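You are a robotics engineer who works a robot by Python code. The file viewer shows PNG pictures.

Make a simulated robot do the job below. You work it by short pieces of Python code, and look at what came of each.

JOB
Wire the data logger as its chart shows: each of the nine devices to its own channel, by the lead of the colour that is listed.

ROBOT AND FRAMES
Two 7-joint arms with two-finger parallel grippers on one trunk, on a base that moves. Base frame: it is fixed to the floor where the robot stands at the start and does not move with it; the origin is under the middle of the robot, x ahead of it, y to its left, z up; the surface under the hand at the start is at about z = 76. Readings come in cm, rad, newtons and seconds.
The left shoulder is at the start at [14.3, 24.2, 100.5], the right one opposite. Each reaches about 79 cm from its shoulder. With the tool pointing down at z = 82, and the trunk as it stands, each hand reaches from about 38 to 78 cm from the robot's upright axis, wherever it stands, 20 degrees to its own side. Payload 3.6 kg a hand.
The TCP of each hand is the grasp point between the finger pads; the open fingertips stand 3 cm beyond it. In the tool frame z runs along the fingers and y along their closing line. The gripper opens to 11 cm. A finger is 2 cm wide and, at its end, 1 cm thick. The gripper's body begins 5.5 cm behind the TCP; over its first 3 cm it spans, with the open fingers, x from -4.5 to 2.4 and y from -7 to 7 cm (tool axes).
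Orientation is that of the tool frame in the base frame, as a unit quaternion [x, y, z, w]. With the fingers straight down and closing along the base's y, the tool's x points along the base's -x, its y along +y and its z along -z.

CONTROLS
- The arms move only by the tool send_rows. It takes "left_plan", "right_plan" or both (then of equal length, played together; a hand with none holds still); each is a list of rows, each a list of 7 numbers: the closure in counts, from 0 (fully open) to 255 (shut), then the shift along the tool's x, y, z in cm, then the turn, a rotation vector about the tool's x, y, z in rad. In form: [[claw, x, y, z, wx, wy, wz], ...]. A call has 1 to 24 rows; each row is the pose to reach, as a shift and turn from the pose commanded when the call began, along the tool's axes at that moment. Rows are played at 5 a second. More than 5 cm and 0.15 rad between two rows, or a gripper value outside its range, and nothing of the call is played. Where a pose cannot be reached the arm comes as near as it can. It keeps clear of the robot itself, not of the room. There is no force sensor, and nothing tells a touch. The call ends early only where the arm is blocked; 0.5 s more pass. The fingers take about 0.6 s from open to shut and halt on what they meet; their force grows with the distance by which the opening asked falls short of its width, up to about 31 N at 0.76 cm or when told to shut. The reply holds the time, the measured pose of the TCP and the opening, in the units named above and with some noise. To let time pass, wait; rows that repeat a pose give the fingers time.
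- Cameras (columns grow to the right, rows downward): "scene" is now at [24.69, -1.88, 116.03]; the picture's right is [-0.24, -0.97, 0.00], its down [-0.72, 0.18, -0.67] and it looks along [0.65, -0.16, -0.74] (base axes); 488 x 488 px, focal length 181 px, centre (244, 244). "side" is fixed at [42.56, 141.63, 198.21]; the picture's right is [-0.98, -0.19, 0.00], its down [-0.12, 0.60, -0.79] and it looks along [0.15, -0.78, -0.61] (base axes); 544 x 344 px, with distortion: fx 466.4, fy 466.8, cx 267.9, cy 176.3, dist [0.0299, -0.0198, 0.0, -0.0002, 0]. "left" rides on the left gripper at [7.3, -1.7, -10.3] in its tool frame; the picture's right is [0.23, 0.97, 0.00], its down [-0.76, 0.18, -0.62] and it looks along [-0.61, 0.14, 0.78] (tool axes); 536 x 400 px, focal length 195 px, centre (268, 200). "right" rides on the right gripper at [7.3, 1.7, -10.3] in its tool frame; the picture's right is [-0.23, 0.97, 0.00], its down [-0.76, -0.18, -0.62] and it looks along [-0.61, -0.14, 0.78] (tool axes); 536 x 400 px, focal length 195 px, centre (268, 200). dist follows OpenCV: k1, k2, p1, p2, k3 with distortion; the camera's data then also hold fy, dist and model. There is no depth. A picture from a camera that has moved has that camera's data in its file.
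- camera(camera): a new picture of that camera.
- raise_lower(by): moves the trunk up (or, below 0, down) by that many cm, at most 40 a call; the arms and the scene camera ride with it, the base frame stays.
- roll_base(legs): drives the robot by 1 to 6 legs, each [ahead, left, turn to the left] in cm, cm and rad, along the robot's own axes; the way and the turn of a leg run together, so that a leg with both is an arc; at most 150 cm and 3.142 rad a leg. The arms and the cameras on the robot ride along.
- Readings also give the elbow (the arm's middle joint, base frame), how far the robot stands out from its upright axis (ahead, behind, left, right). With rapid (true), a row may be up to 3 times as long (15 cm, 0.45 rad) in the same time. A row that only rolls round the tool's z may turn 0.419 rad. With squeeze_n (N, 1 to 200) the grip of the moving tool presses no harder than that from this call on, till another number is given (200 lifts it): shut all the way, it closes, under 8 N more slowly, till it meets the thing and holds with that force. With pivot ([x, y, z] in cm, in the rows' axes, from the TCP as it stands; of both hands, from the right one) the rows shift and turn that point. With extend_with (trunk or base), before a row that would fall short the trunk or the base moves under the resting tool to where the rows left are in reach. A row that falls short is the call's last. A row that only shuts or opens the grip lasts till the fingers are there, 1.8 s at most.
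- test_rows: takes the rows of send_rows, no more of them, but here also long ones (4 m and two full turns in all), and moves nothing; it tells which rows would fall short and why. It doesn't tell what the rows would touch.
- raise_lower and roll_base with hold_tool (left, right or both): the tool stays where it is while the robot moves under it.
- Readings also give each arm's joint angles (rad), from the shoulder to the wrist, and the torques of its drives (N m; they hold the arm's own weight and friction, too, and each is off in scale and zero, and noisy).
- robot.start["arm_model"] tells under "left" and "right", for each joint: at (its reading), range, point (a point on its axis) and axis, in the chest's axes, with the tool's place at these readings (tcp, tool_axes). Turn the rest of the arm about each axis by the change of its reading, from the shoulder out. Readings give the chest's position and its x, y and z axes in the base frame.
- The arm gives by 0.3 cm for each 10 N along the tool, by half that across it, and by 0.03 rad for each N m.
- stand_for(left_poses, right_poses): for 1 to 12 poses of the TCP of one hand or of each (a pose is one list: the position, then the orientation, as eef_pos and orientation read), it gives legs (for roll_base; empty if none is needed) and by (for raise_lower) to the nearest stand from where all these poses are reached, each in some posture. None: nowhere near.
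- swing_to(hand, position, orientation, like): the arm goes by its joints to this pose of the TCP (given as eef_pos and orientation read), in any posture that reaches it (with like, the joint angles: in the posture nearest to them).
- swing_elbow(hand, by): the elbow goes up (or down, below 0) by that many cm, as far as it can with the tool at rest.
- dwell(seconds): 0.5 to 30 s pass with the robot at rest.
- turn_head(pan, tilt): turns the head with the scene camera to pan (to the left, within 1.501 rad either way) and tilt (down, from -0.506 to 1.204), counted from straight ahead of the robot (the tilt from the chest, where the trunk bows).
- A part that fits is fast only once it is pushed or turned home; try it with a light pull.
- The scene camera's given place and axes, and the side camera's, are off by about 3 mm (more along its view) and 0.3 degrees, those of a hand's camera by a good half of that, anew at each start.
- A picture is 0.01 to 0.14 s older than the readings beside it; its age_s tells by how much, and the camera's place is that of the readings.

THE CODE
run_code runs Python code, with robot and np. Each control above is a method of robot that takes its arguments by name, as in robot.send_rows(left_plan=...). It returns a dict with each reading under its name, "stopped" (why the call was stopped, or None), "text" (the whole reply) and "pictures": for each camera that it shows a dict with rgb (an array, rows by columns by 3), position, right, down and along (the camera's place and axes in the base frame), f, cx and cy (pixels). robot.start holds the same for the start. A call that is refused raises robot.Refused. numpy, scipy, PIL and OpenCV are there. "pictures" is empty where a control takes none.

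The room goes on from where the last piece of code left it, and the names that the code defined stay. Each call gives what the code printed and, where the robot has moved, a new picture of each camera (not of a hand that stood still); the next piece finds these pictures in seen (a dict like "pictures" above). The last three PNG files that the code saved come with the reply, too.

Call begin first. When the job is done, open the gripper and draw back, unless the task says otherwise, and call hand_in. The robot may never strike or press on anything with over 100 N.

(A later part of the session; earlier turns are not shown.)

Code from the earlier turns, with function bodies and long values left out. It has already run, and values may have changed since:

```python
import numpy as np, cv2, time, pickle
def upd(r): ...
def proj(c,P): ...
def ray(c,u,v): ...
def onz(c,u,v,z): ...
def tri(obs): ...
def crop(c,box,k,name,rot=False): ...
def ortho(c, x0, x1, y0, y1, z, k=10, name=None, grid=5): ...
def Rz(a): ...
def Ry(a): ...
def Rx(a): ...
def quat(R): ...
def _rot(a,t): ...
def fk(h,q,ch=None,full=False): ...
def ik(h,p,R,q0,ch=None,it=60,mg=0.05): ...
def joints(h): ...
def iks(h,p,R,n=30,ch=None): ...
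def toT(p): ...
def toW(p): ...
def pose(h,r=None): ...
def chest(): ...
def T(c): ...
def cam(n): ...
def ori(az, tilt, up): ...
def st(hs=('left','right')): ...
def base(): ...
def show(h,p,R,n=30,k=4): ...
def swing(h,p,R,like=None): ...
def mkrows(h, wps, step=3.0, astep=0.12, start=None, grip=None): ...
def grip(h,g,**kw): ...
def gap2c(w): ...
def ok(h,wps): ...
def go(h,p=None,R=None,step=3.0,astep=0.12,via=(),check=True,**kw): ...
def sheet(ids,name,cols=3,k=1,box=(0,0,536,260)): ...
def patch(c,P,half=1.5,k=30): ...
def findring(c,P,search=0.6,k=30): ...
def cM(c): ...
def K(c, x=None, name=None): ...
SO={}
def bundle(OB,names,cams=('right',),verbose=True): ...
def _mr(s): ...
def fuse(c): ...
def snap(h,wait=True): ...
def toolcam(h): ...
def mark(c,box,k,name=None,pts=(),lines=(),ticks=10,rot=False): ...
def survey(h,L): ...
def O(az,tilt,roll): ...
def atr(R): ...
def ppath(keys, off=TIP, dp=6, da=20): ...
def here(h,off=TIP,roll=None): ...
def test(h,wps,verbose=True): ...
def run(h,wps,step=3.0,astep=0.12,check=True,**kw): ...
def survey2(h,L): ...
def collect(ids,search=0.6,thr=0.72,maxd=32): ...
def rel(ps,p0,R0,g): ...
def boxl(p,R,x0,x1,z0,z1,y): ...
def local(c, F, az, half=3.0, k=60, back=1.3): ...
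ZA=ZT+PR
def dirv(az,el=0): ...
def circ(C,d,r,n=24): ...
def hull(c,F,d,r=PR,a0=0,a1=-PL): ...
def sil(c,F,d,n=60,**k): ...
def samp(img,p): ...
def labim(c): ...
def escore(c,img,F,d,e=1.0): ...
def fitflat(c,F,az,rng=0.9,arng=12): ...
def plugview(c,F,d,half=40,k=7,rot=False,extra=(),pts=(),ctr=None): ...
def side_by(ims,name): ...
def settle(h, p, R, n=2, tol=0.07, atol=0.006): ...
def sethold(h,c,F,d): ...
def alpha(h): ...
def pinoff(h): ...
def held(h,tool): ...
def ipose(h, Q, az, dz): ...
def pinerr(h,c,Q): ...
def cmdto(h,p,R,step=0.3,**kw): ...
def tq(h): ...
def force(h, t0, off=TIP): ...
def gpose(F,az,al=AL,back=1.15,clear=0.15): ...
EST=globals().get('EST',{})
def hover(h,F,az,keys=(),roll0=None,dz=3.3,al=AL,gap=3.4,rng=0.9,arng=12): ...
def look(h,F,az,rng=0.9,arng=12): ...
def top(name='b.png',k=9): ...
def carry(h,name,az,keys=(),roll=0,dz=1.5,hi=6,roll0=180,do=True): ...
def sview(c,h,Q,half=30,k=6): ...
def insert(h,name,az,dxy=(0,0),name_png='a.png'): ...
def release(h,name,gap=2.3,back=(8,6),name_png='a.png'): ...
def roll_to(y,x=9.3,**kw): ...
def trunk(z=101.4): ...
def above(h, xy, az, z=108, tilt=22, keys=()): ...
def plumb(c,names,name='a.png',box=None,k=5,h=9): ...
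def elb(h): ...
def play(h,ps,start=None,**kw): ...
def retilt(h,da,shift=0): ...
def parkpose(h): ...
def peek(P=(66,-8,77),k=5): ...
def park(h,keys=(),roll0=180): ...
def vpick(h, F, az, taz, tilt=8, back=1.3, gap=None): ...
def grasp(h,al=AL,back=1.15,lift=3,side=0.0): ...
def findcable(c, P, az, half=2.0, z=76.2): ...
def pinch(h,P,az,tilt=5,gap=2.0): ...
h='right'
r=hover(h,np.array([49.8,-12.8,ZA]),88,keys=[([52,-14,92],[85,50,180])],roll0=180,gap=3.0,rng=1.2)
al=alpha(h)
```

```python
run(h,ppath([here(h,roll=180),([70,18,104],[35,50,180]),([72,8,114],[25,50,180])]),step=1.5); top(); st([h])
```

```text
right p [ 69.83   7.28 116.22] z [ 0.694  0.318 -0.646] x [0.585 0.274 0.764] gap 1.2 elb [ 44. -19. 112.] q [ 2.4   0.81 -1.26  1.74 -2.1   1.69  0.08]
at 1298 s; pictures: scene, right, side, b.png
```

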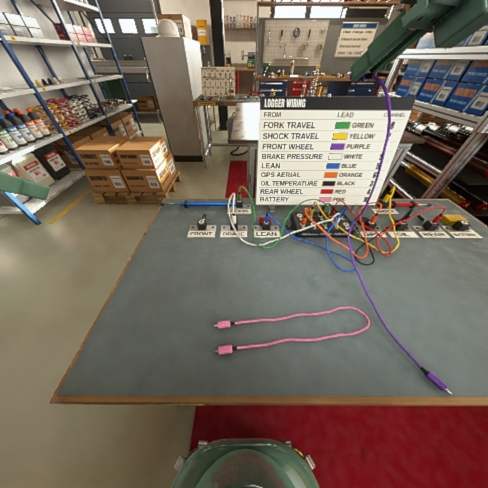

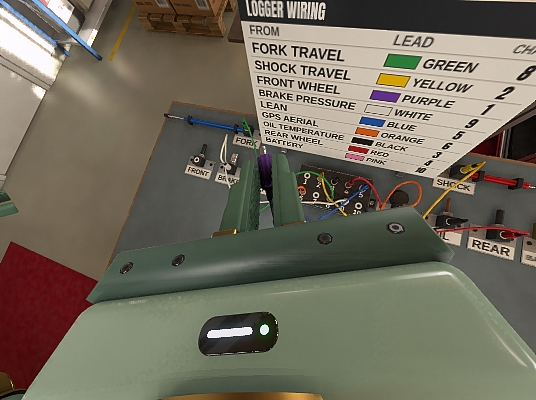

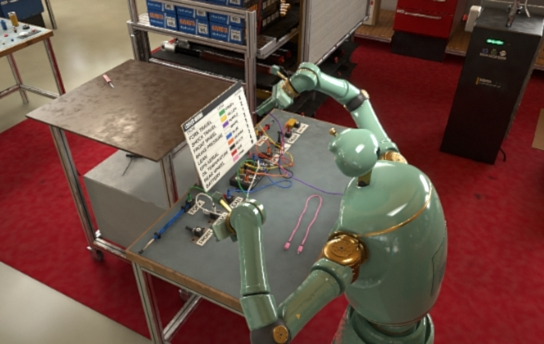

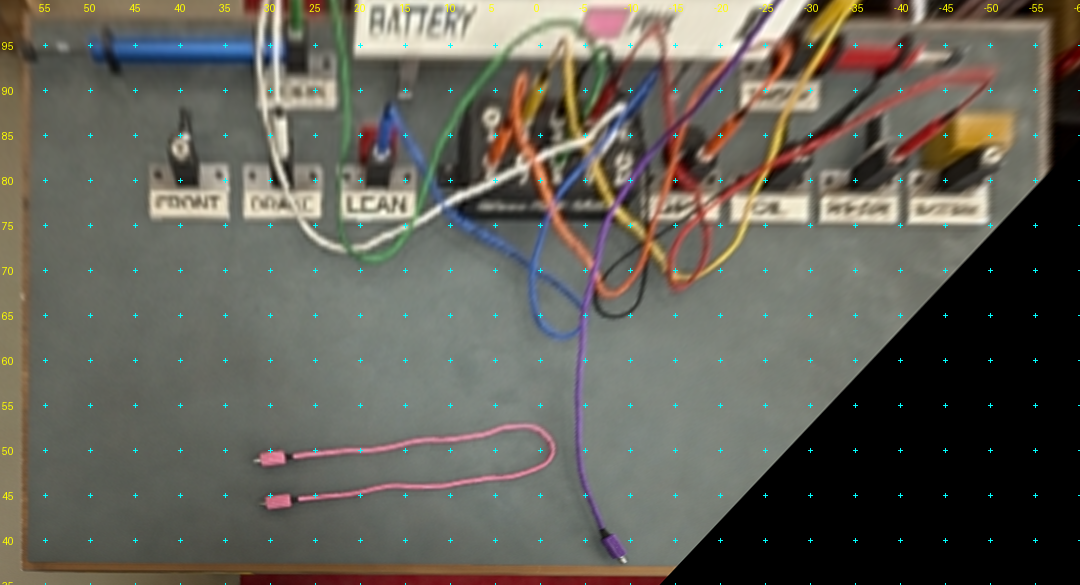

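```python
run(h,ppath([here(h,roll=180),([72,4,121],[25,52,180]),([70,6,127],[30,55,180])]),step=1.2); top(); st([h])
```

```text
right p [ 67.9    4.77 128.83] z [ 0.707  0.413 -0.574] x [0.499 0.284 0.819] gap 1.2 elb [ 42. -17. 117.] q [ 2.61  0.72 -1.22  1.39 -1.98  1.81 -0.25]
at 1303 s; pictures: scene, right, side, b.png
```

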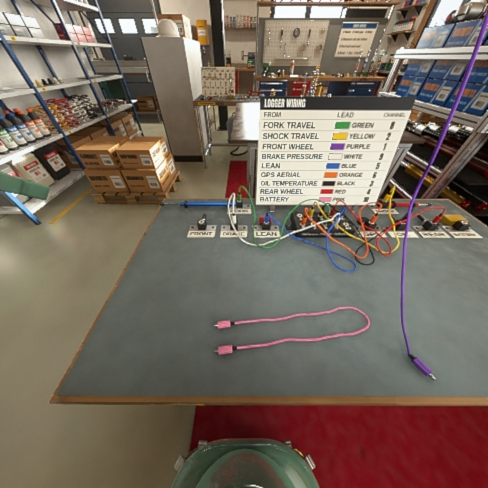

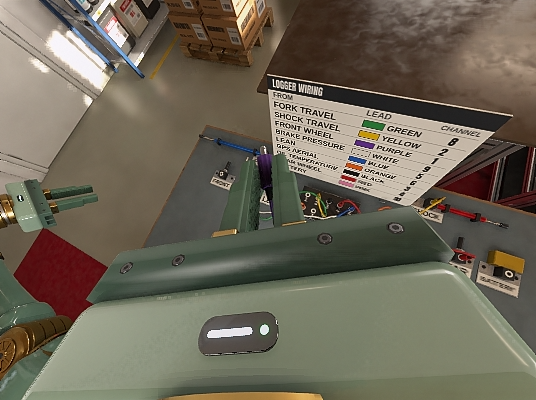

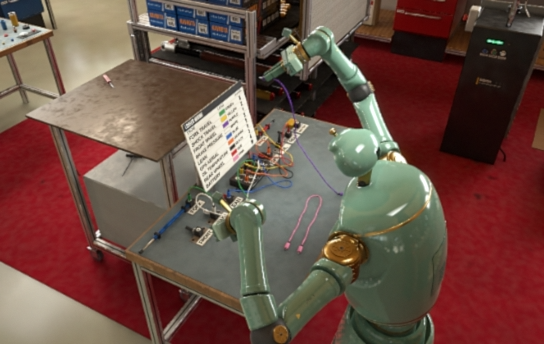

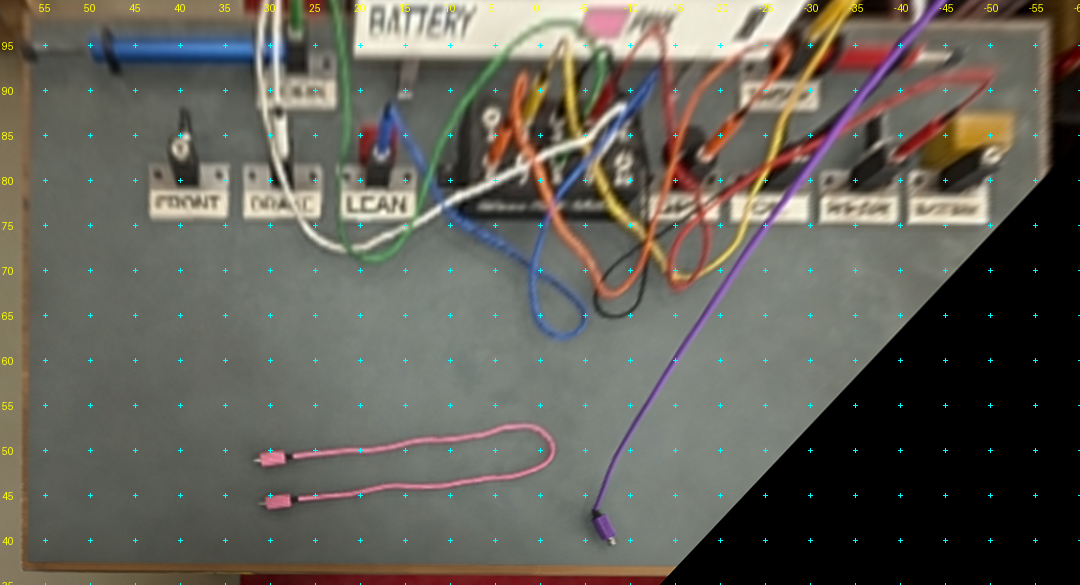

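```python
run(h,ppath([here(h,roll=180),([74,0,128.5],[27,57,180]),([76,-2,130.5],[25,60,180])]),step=0.7); top(); st([h])
```

```text
right p [ 73.71  -3.11 131.92] z [ 0.784  0.372 -0.497] x [0.449 0.213 0.868] gap 1.2 elb [ 43. -16. 118.] q [ 2.63  0.69 -1.24  1.04 -2.01  1.74 -0.48]
at 1308 s; pictures: scene, right, side, b.png
```

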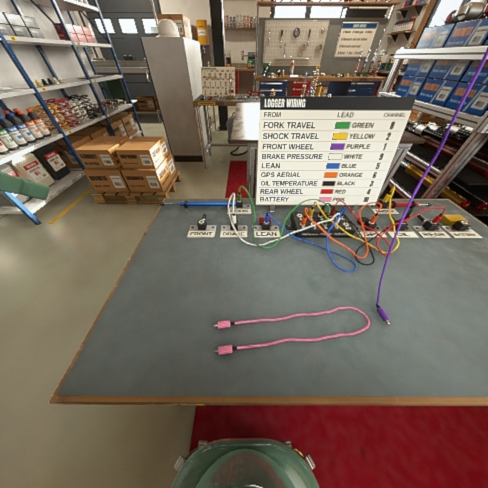

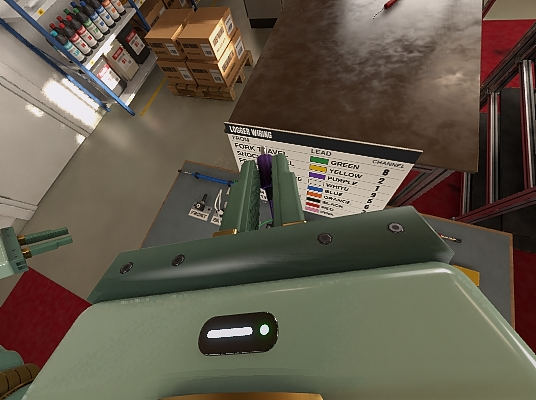

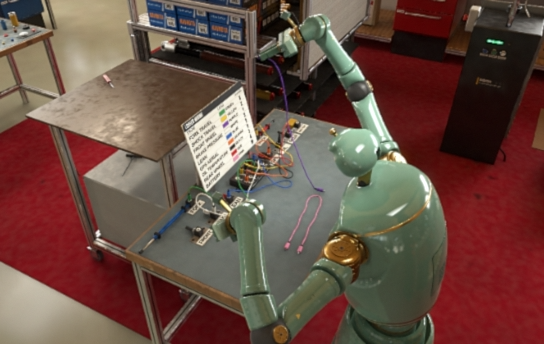

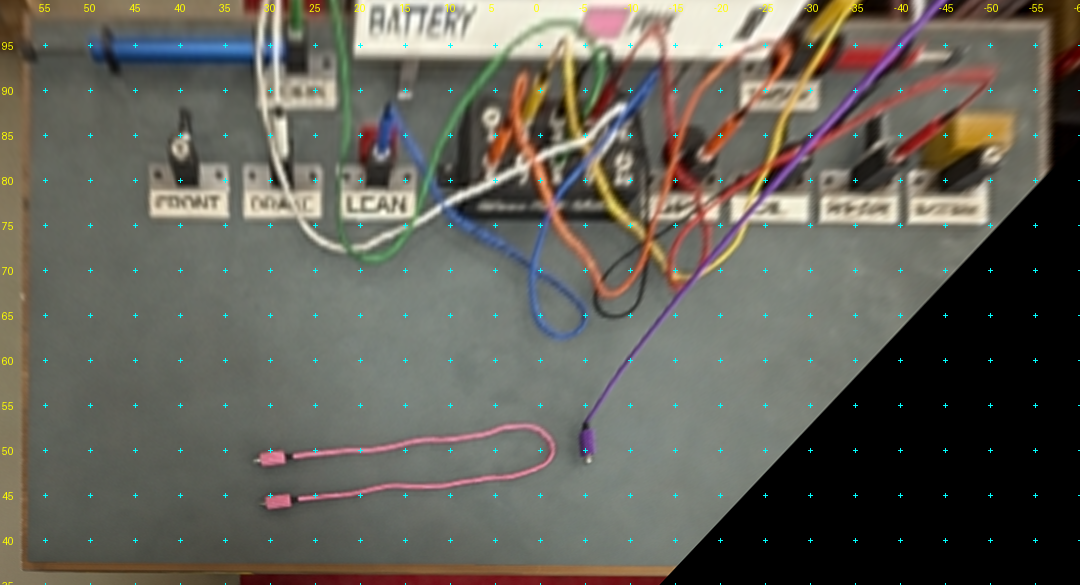

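```python
run(h,ppath([here(h,roll=180),([80,0,131],[25,62,180]),([78,10,131],[30,62,180]),([70,19,130.5],[40,60,180])]),step=0.9); top(); st([h])
```

```text
right p [ 68.02  17.35 132.07] z [ 0.664  0.556 -0.501] x [0.384 0.321 0.866] gap 1.2 elb [ 46. -10. 119.] q [ 2.6   0.45 -1.15  1.26 -1.95  1.66 -0.17]
at 1317 s; pictures: scene, right, side, b.png
```

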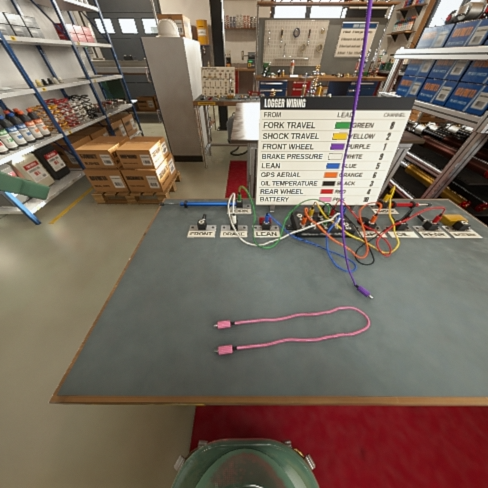

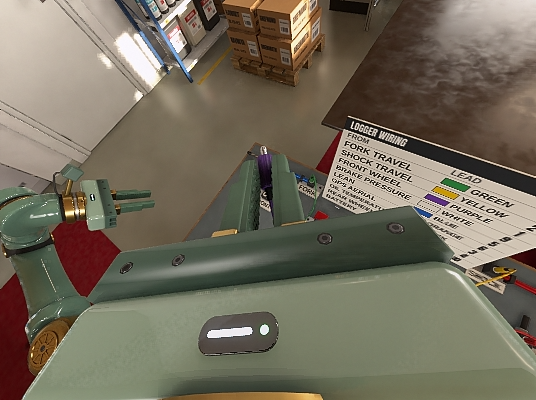

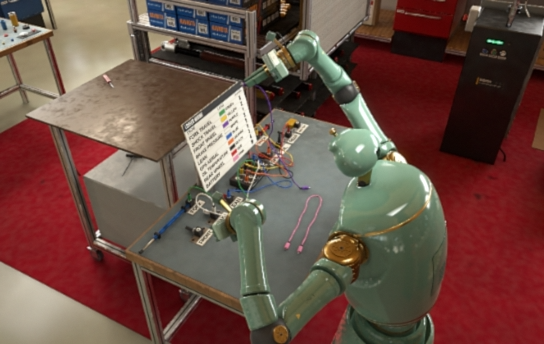

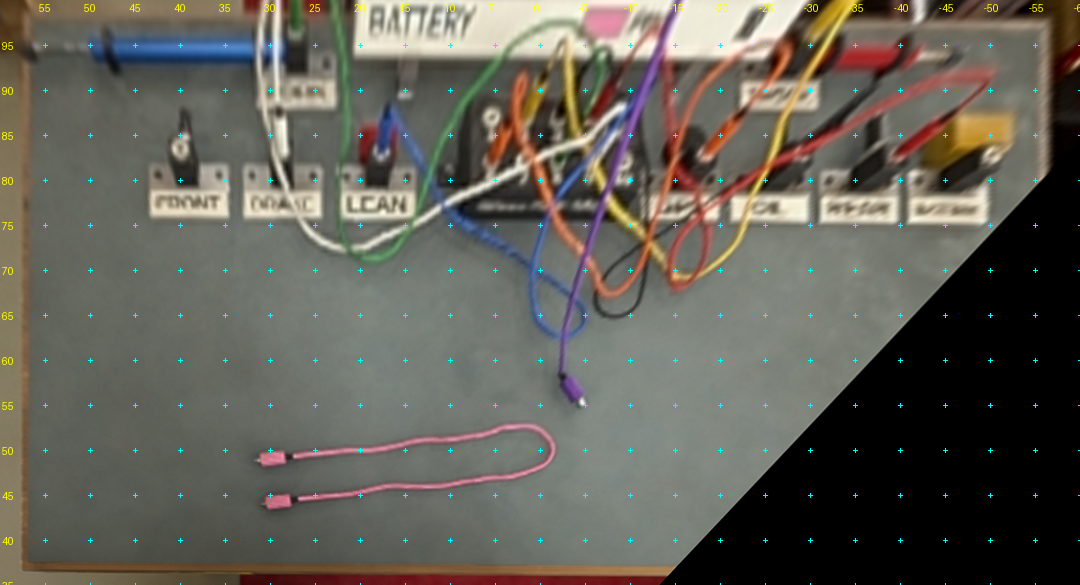

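```python
run(h,ppath([here(h,roll=180),([62,22,129.5],[48,60,180])]),step=1.0)
roll_to(36); 
p0,a0=here(h,roll=180); print(p0)
run(h,ppath([(p0,a0),([62,33,118],[45,55,180])]),step=1.5); roll_to(46)
p0,a0=here(h,roll=180); print(p0)
run(h,ppath([(p0,a0),([64,41,103],[40,50,180])]),step=1.5); trunk(); top(); st([h])
```

```text
base (array([ 8.93 , 35.685]), np.float64(-0.2438887202546276))
[ 61.842  32.515 129.062]
base (array([ 9.387, 46.335]), np.float64(0.27177329536311134))
[ 62.56   43.181 118.319]
chest [ 22.881  47.559 101.11 ]
right p [ 61.92  39.56 104.86] z [ 0.593  0.491 -0.638] x [0.487 0.412 0.77 ] gap 1.2 elb [ 47.   2. 107.] q [ 2.17  0.79 -1.2   2.24 -2.18  1.5   0.42]
at 1330 s; pictures: scene, right, left, side, b.png
```

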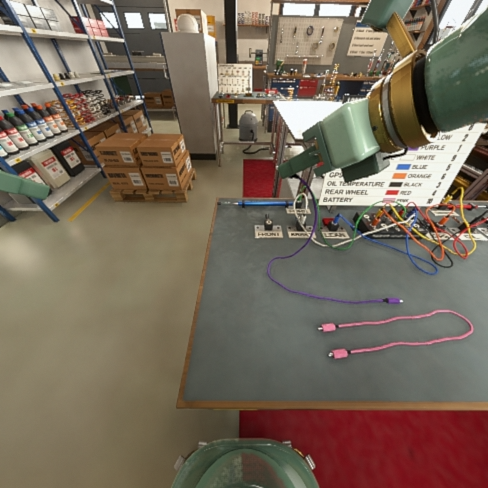

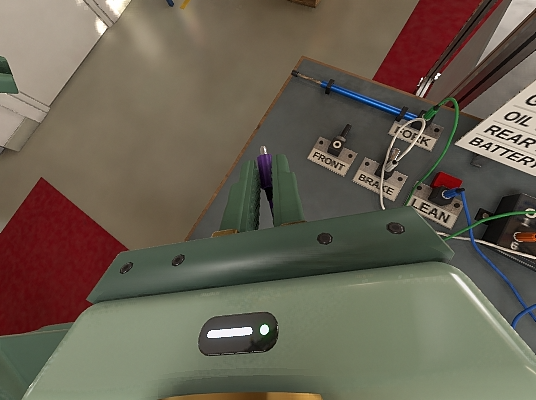

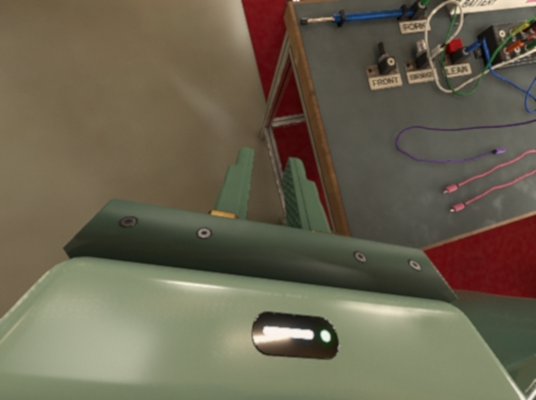

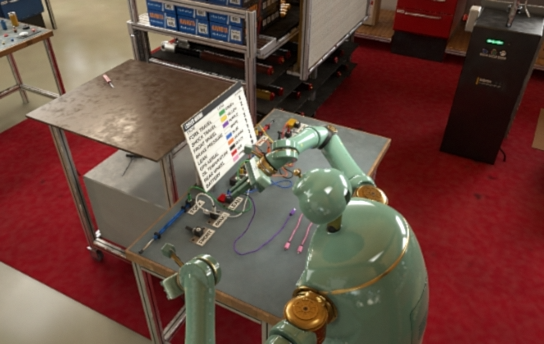

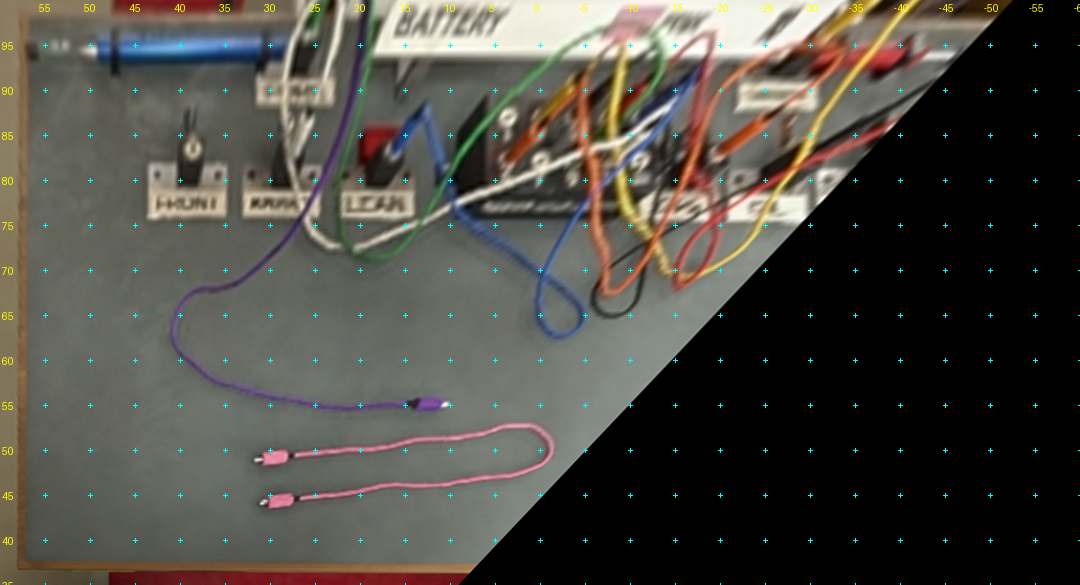

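```python
al=alpha(h); Q=SO['FRONT']; good=[]
for az in (5,10,15,20):
    k=[([68,41,98],[25,48,180]),([70,41,96],[az,al,0])]
    r=carry(h,'FRONT',az,k,roll=0,hi=10,do=False); print(az,r)
    if r: good.append(az)
az=good[0] if 10 not in good else 10
k=[([68,41,98],[25,48,180]),([70,41,96],[az,al,0])]
c=carry(h,'FRONT',az,k,roll=0,hi=10,dz=4); ims=[sview(c,h,Q,half=45,k=5)]; side_by(ims,'a.png'); top()
```

```text
5 True
10 True
15 True
20 True
right p [78.46 38.86 86.98] z [ 0.63   0.109 -0.769] x [-0.757 -0.138 -0.639] gap 1.2 elb [ 52.  12. 110.] q [ 2.32  0.42 -2.05  1.7  -2.25  1.08 -2.11]
pin [-0.057 -0.026  3.754]
at 1343 s; pictures: scene, right, side, a.png, b.png
```

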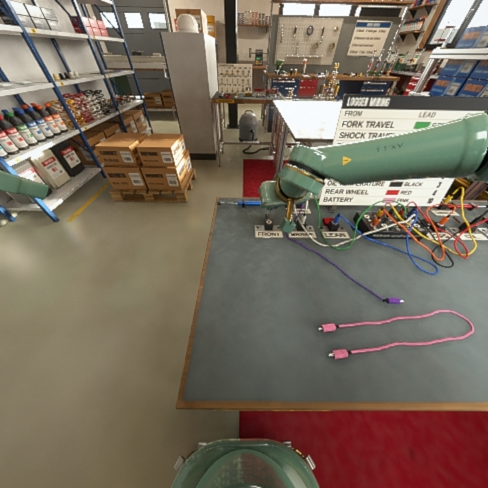

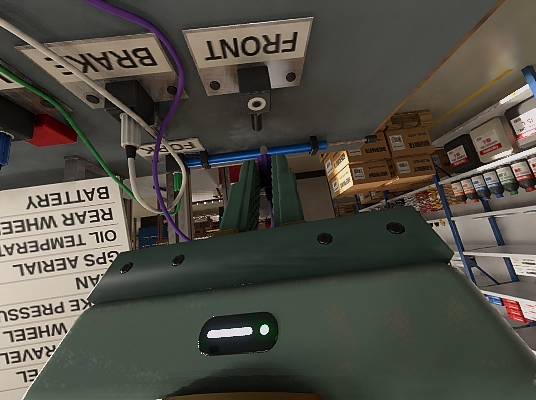

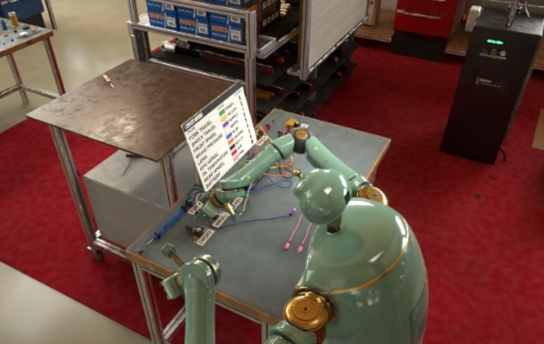

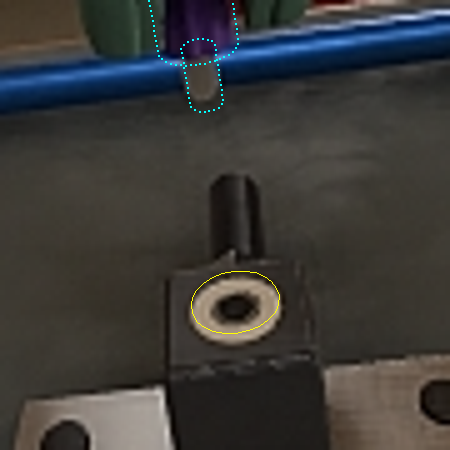

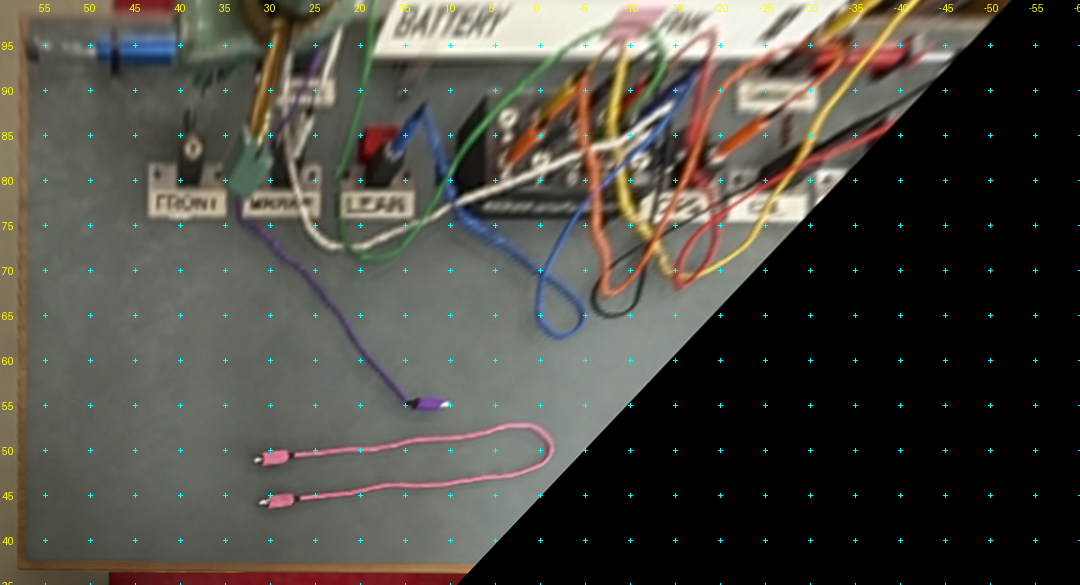

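```python
print(findring(c,Q)); go(h,*ipose(h,Q,az,1.3),step=1); c=snap(h); print(pinerr(h,c,Q),findring(c,Q),Q); side_by([sview(c,h,Q,half=35,k=9)],'a.png')
```

```text
(array([80.354, 39.202, 78.77 ]), array([256.803, 104.216]), 0.9403934478759766)
[ 0.077 -0.154  1.492] (array([80.539, 39.167, 78.77 ]), array([261.357, 128.117]), 0.916597306728363) [80.549 39.205 78.77 ]
at 1345 s; pictures: scene, right, side, a.png
```

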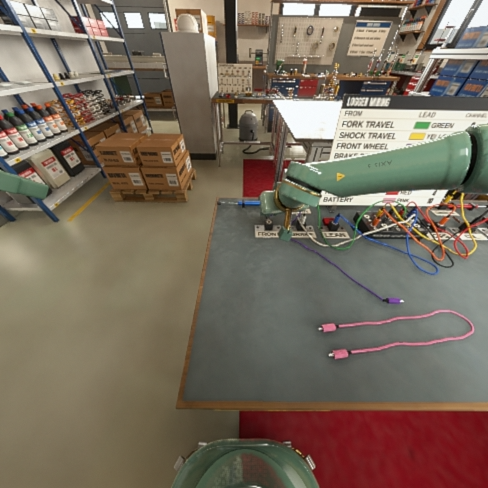

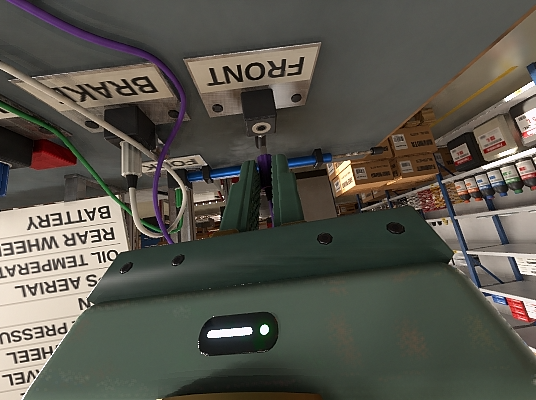

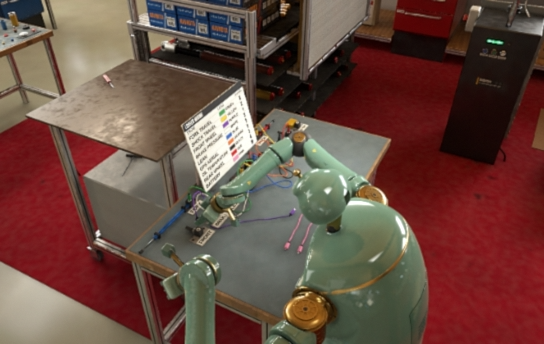

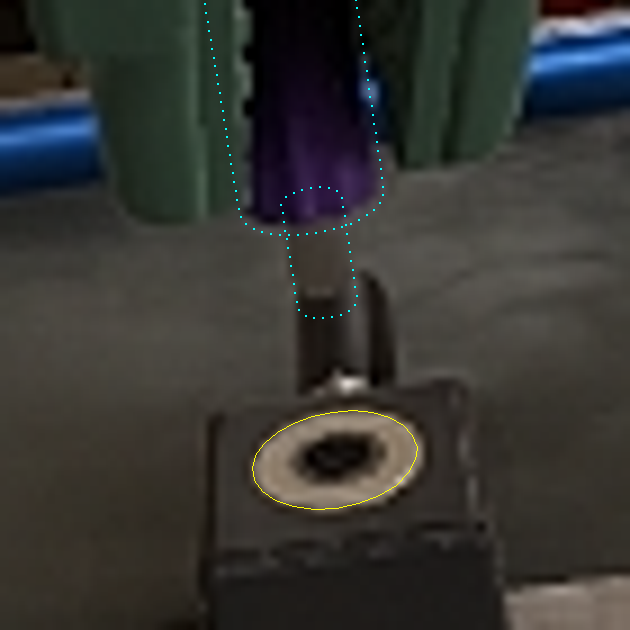

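```python
retilt(h,0,-0.1)
if insert(h,'FRONT',az,dxy=(-0.05,0)): release(h,'FRONT',gap=2.6,back=(3,10))
top()
```

```text
above [ 0.062 -0.031  0.533] ring (array([-0.295,  0.008,  0.   ]), 0.9)
   0.0 [0.141 0.044 0.083] [ 0.  -0.  -0.4]
   -0.4 [ 0.041  0.009 -0.248] [ 1.4 -1.1  3.4]
   -0.8 [ 0.08   0.02  -0.396] [ 1.2 -0.1  7.7]
   -1.2 [ 0.04   0.048 -0.538] [-0.9 -0.7 11.5]
   -1.6 [ 0.102 -0.031 -0.859] [-0.5 -0.4 11.7]
   -1.9 [ 0.076 -0.022 -0.939] [-1.3 -1.  16.7]
   -2.15 [ 0.059  0.003 -0.956] [-1.1 -1.9 20.5]
pull [ 0.087  0.012 -0.907] [-0.8  2.  -5.7]
push [ 0.057  0.023 -0.967] [-1.1  0.1 12.1]
seated
at 1365 s; pictures: scene, right, side, a.png, b.png
```

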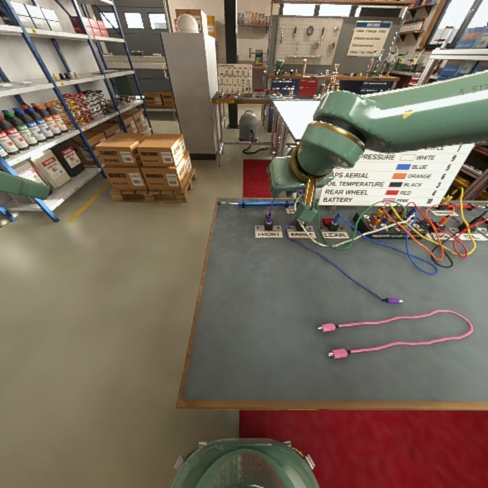

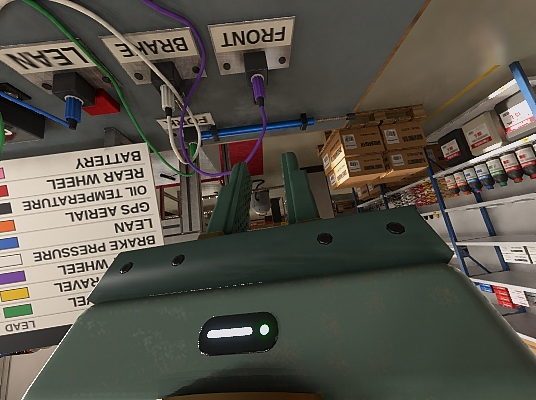

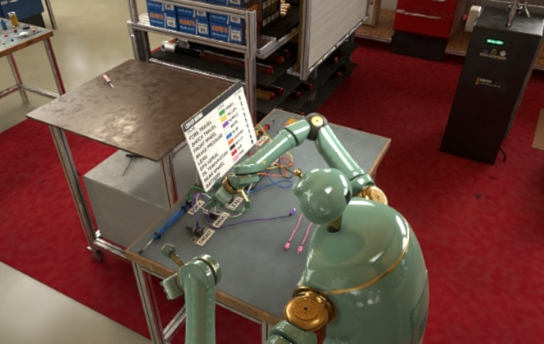

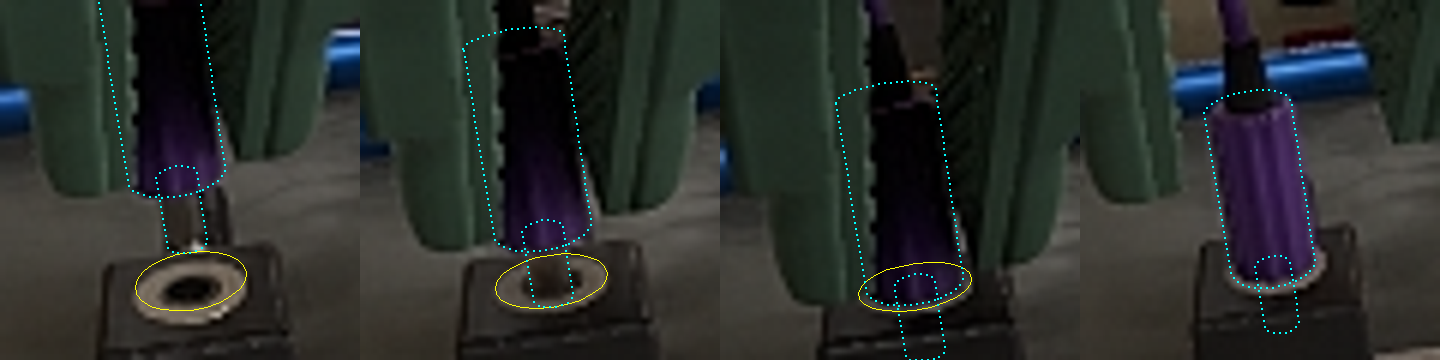

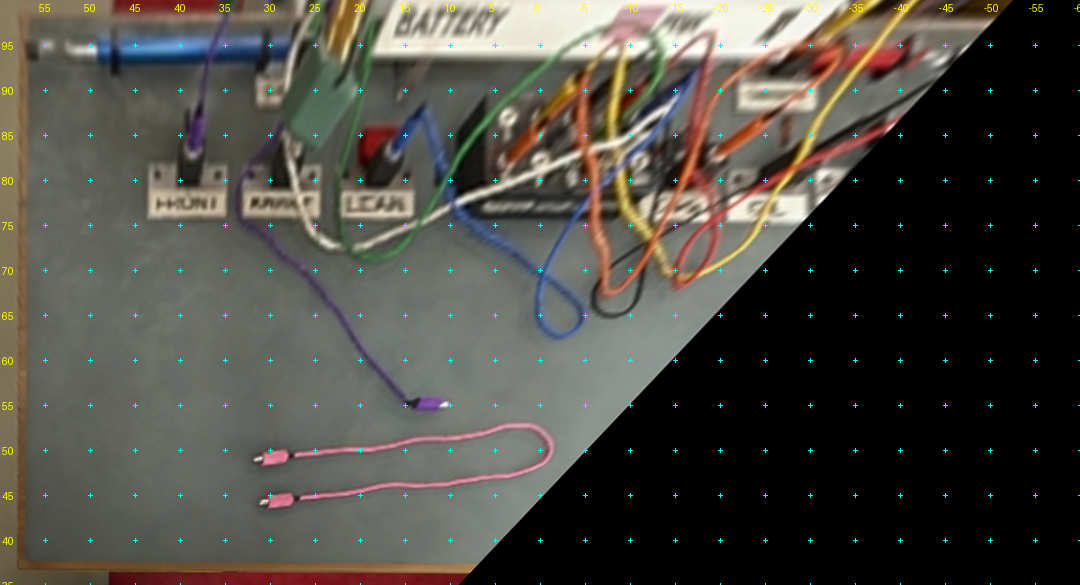

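```python
run(h,ppath([here(h,roll=0),([68,36,101],[12,42,0]),([66,33,102],[22,42,180])])); park(h); 
roll_to(0,x=5); trunk(); top(); st()
h='left'
r=hover(h,np.array([55.1,11.1,ZA]),-90,keys=[([57,16,94],[-80,50,180])],roll0=180,gap=3.0,rng=1.2); print(r if r is None else EST[h])
```

```text
base (array([4.652, 0.588]), np.float64(0.32906907487619463))
chest [ 17.705   0.642 101.27 ]
left p [ 52.84  32.26 104.36] z [ 0.611 -0.273 -0.743] x [ 0.677 -0.306  0.67 ] gap 2.46 elb [ 25.  55. 102.] q [ 1.88  1.44 -0.79  2.26 -1.96  1.76 -0.09]
right p [ 53.11 -30.14 103.43] z [ 0.601  0.29  -0.745] x [0.674 0.316 0.668] gap 2.57 elb [ 25. -54. 103.] q [ 2.19  1.48 -1.16  2.28 -1.9   1.66 -0.05]
plug [54.705 11.5   76.65 ] az -94.1 score 3.95
left p [55.06 14.64 82.35] z [ 0.004 -0.765 -0.644] x [ 0.005 -0.644  0.765] gap 3.07 elb [35. 50. 91.] q [ 1.34  1.02 -1.05  2.04 -1.59  1.2  -1.1 ]
(array([54.705, 11.5  , 76.65 ]), np.float64(-94.10863338728373))
at 1384 s; pictures: scene, right, left, side, b.png, a.png
```

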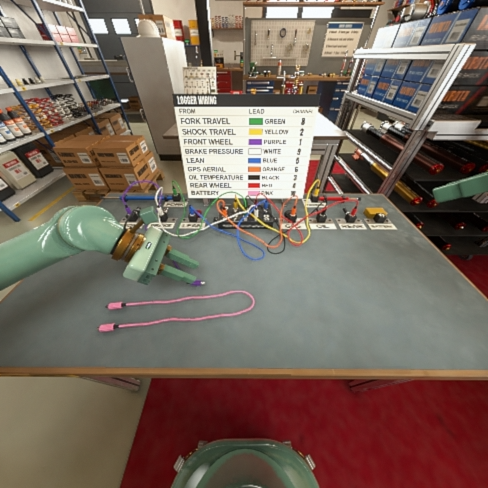

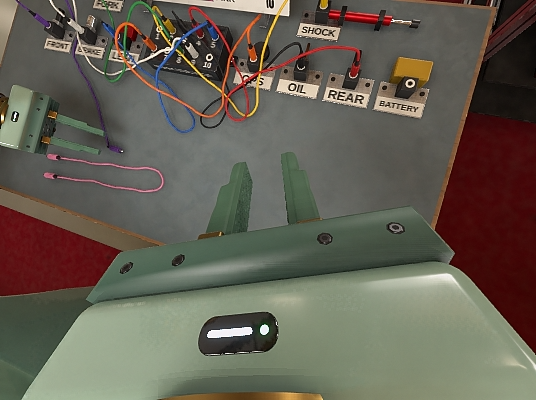

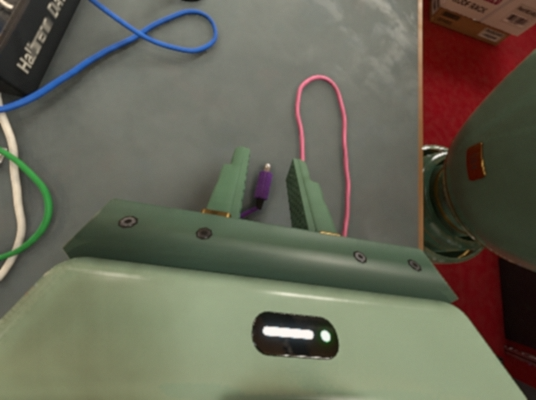

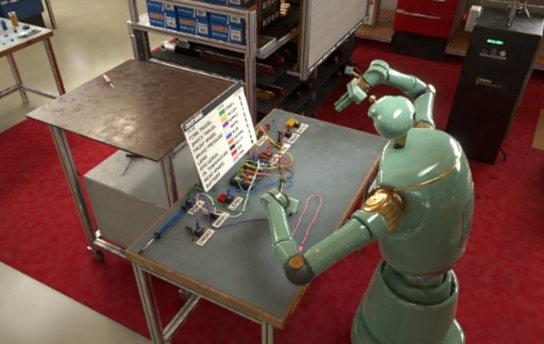

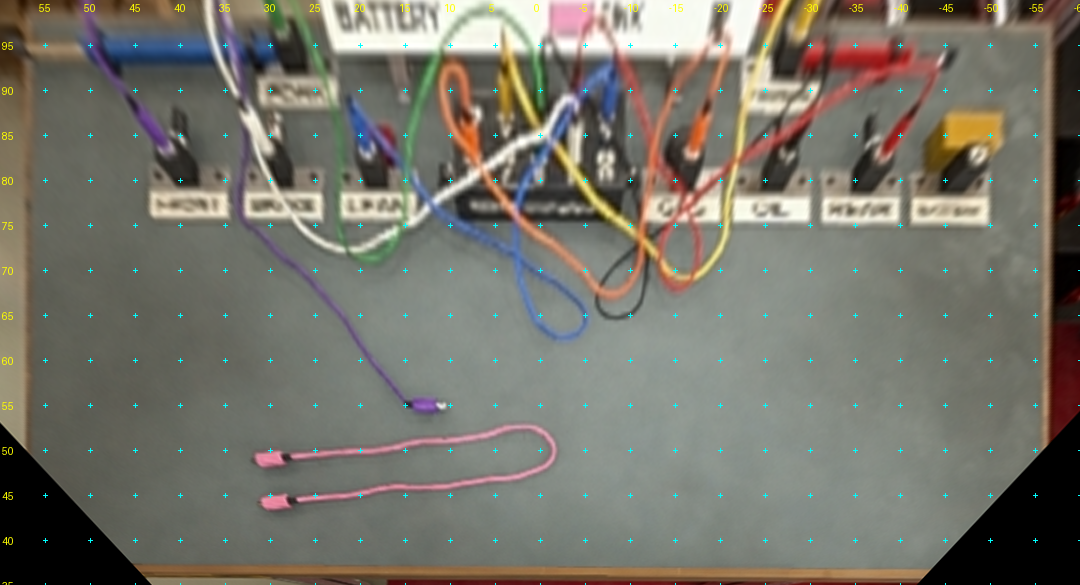

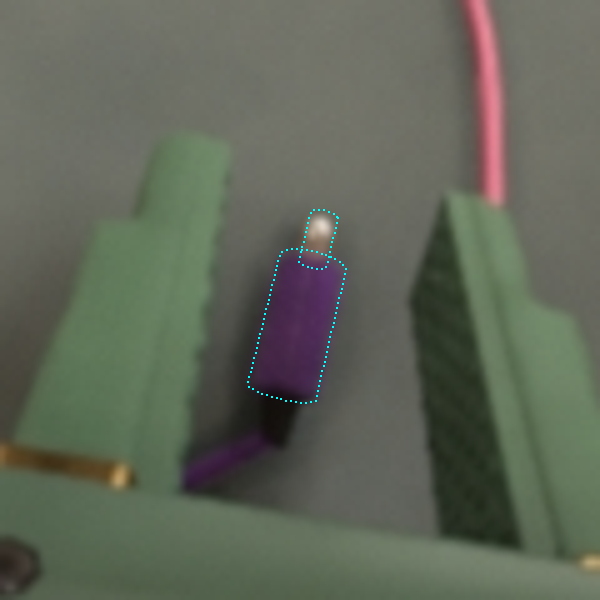

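```python
upd(robot.swing_elbow(hand='left',by=6)); st([h]); grasp(h); st([h])
```

```text
left p [55.18 14.42 82.51] z [ 0.002 -0.766 -0.642] x [ 0.004 -0.642  0.766] gap 3.07 elb [37. 51. 97.] q [ 1.74  1.08 -1.54  2.04 -1.34  0.96 -1.13]
refit [0.173 0.023 0.   ] 0.2 4.18
f [ 0.6 -1.8 -0.7]
down [-0.073 -0.02  -0.111] f [ 0.5 -2.  -1. ]
last fit [0.035 0.021 0.   ]
gap 1.18
hold [0.589 0.    3.948] alpha 39.9
left p [54.94 14.94 81.69] z [-0.055 -0.766 -0.64 ] x [-0.038 -0.639  0.768] gap 1.18 elb [36. 51. 97.] q [ 1.7   1.07 -1.52  2.   -1.3   1.03 -1.26]
at 1393 s; pictures: scene, left, side, a.png
```

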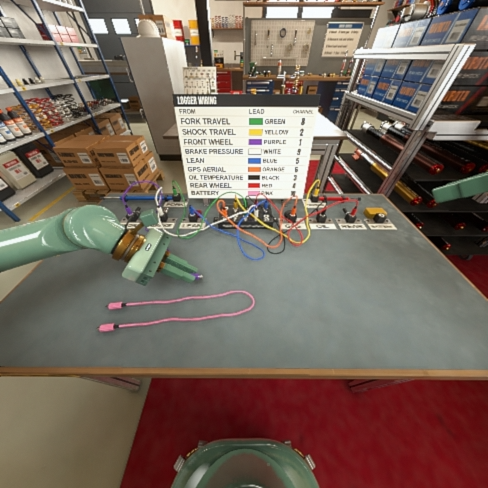

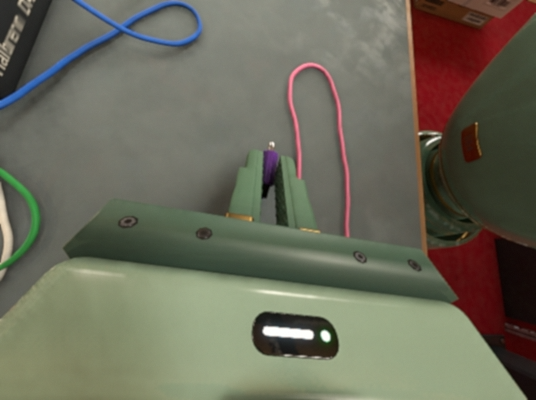

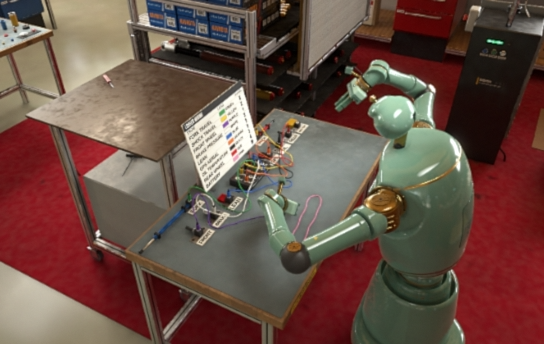

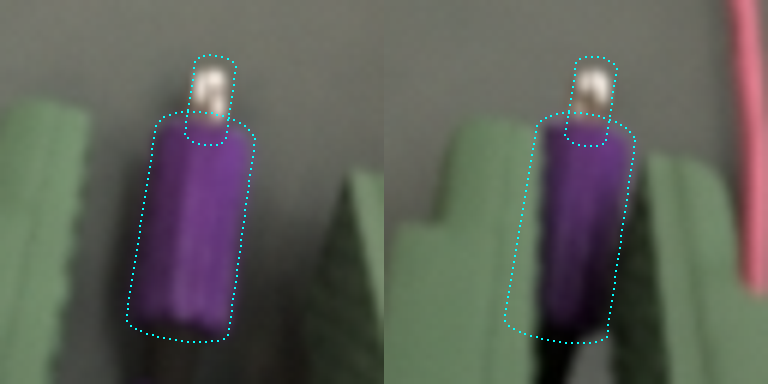

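```python
retilt(h,0,-0.1)
run(h,ppath([here(h,roll=180),([57,14,88],[-80,50,180]),([60,16,95],[-50,50,180])]),step=2); roll_to(-2); trunk(); st([h]); al=alpha(h); Q=SO['1']
for az in (-35,-25,-15,-5):
    k=[([68,14,98],[-30,48,180]),([70,13,98],[az,al,360])]
    print(az,carry(h,'1',az,k,roll=360,hi=14,do=False))
top()
```

```text
base (array([ 9.553, -1.622]), np.float64(-0.07200138171537773))
chest [ 22.115  -2.065 101.57 ]
left p [62.96 14.9  96.92] z [ 0.497 -0.586 -0.64 ] x [ 0.407 -0.494  0.768] gap 1.18 elb [ 38.  50. 103.] q [ 2.07  1.18 -1.43  2.26 -1.86  1.05 -0.  ]
left hand would fall short: row 13 (row 13: joint 7 at its end (1 is at the shoulder); short by 4.3 cm and 0.0 rad; another posture of the arm reaches the last pose; with extend_with the robot looks for a place from which the rows are in reach)
-35 False
-25 True
-15 True
-5 True
at 1398 s; pictures: scene, right, left, side, b.png
```

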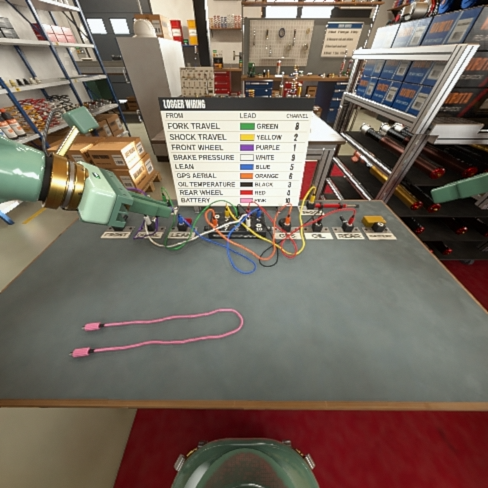

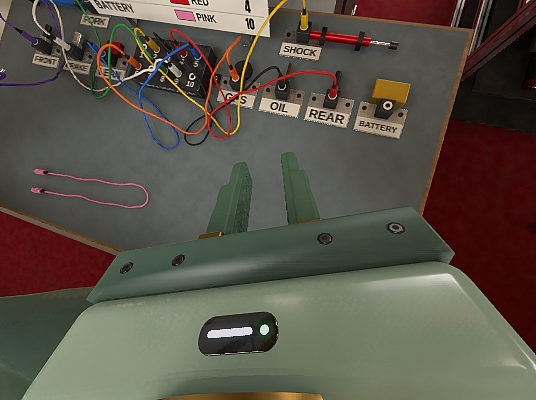

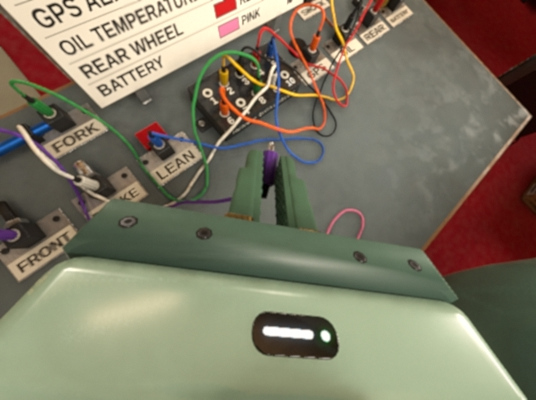

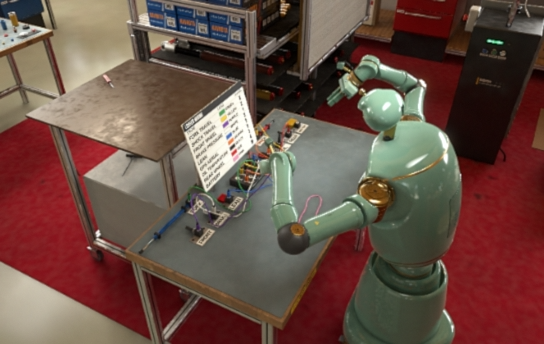

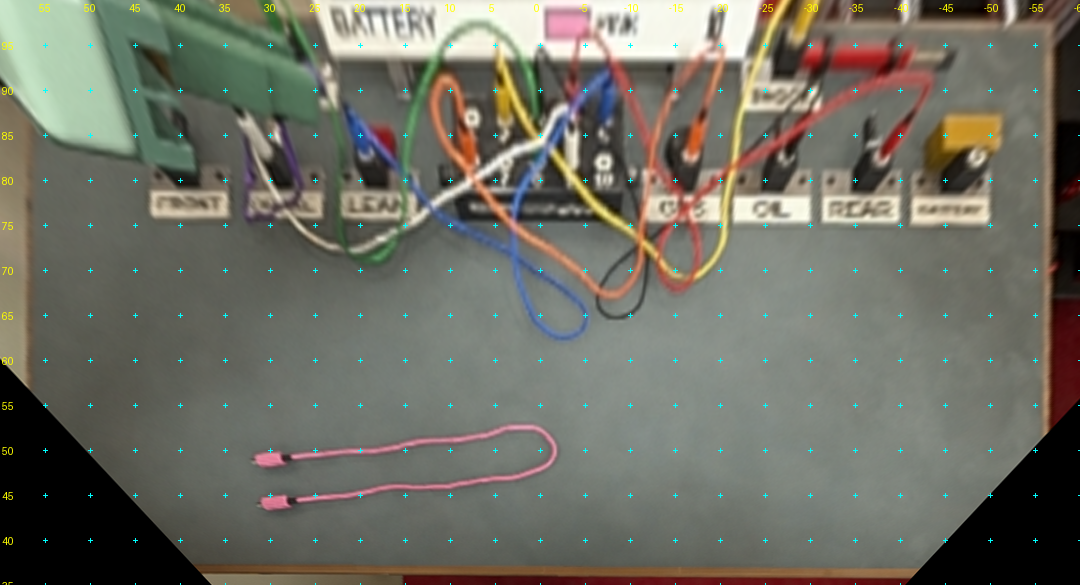

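```python
az=-15; off=pinoff(h); a=[az,al,360]
run(h,ppath([here(h,off,180),([68,14,98],[-30,48,180]),([70,13,98],a),([80,9,94],a),(Q+[1.0,0,12],a)],off),step=2,astep=0.1)
c=snap(h); st([h]); plumb(c,['1'],'a.png',box=(180,20,360,200),k=5); top()
```

```text
left p [81.85  7.61 95.93] z [ 0.618 -0.169 -0.767] x [-0.741  0.2   -0.641] gap 1.17 elb [ 51.  33. 111.] q [ 2.33  0.44 -1.87  1.47 -2.02  1.16 -2.58]
at 1411 s; pictures: scene, left, side, a.png, b.png
```

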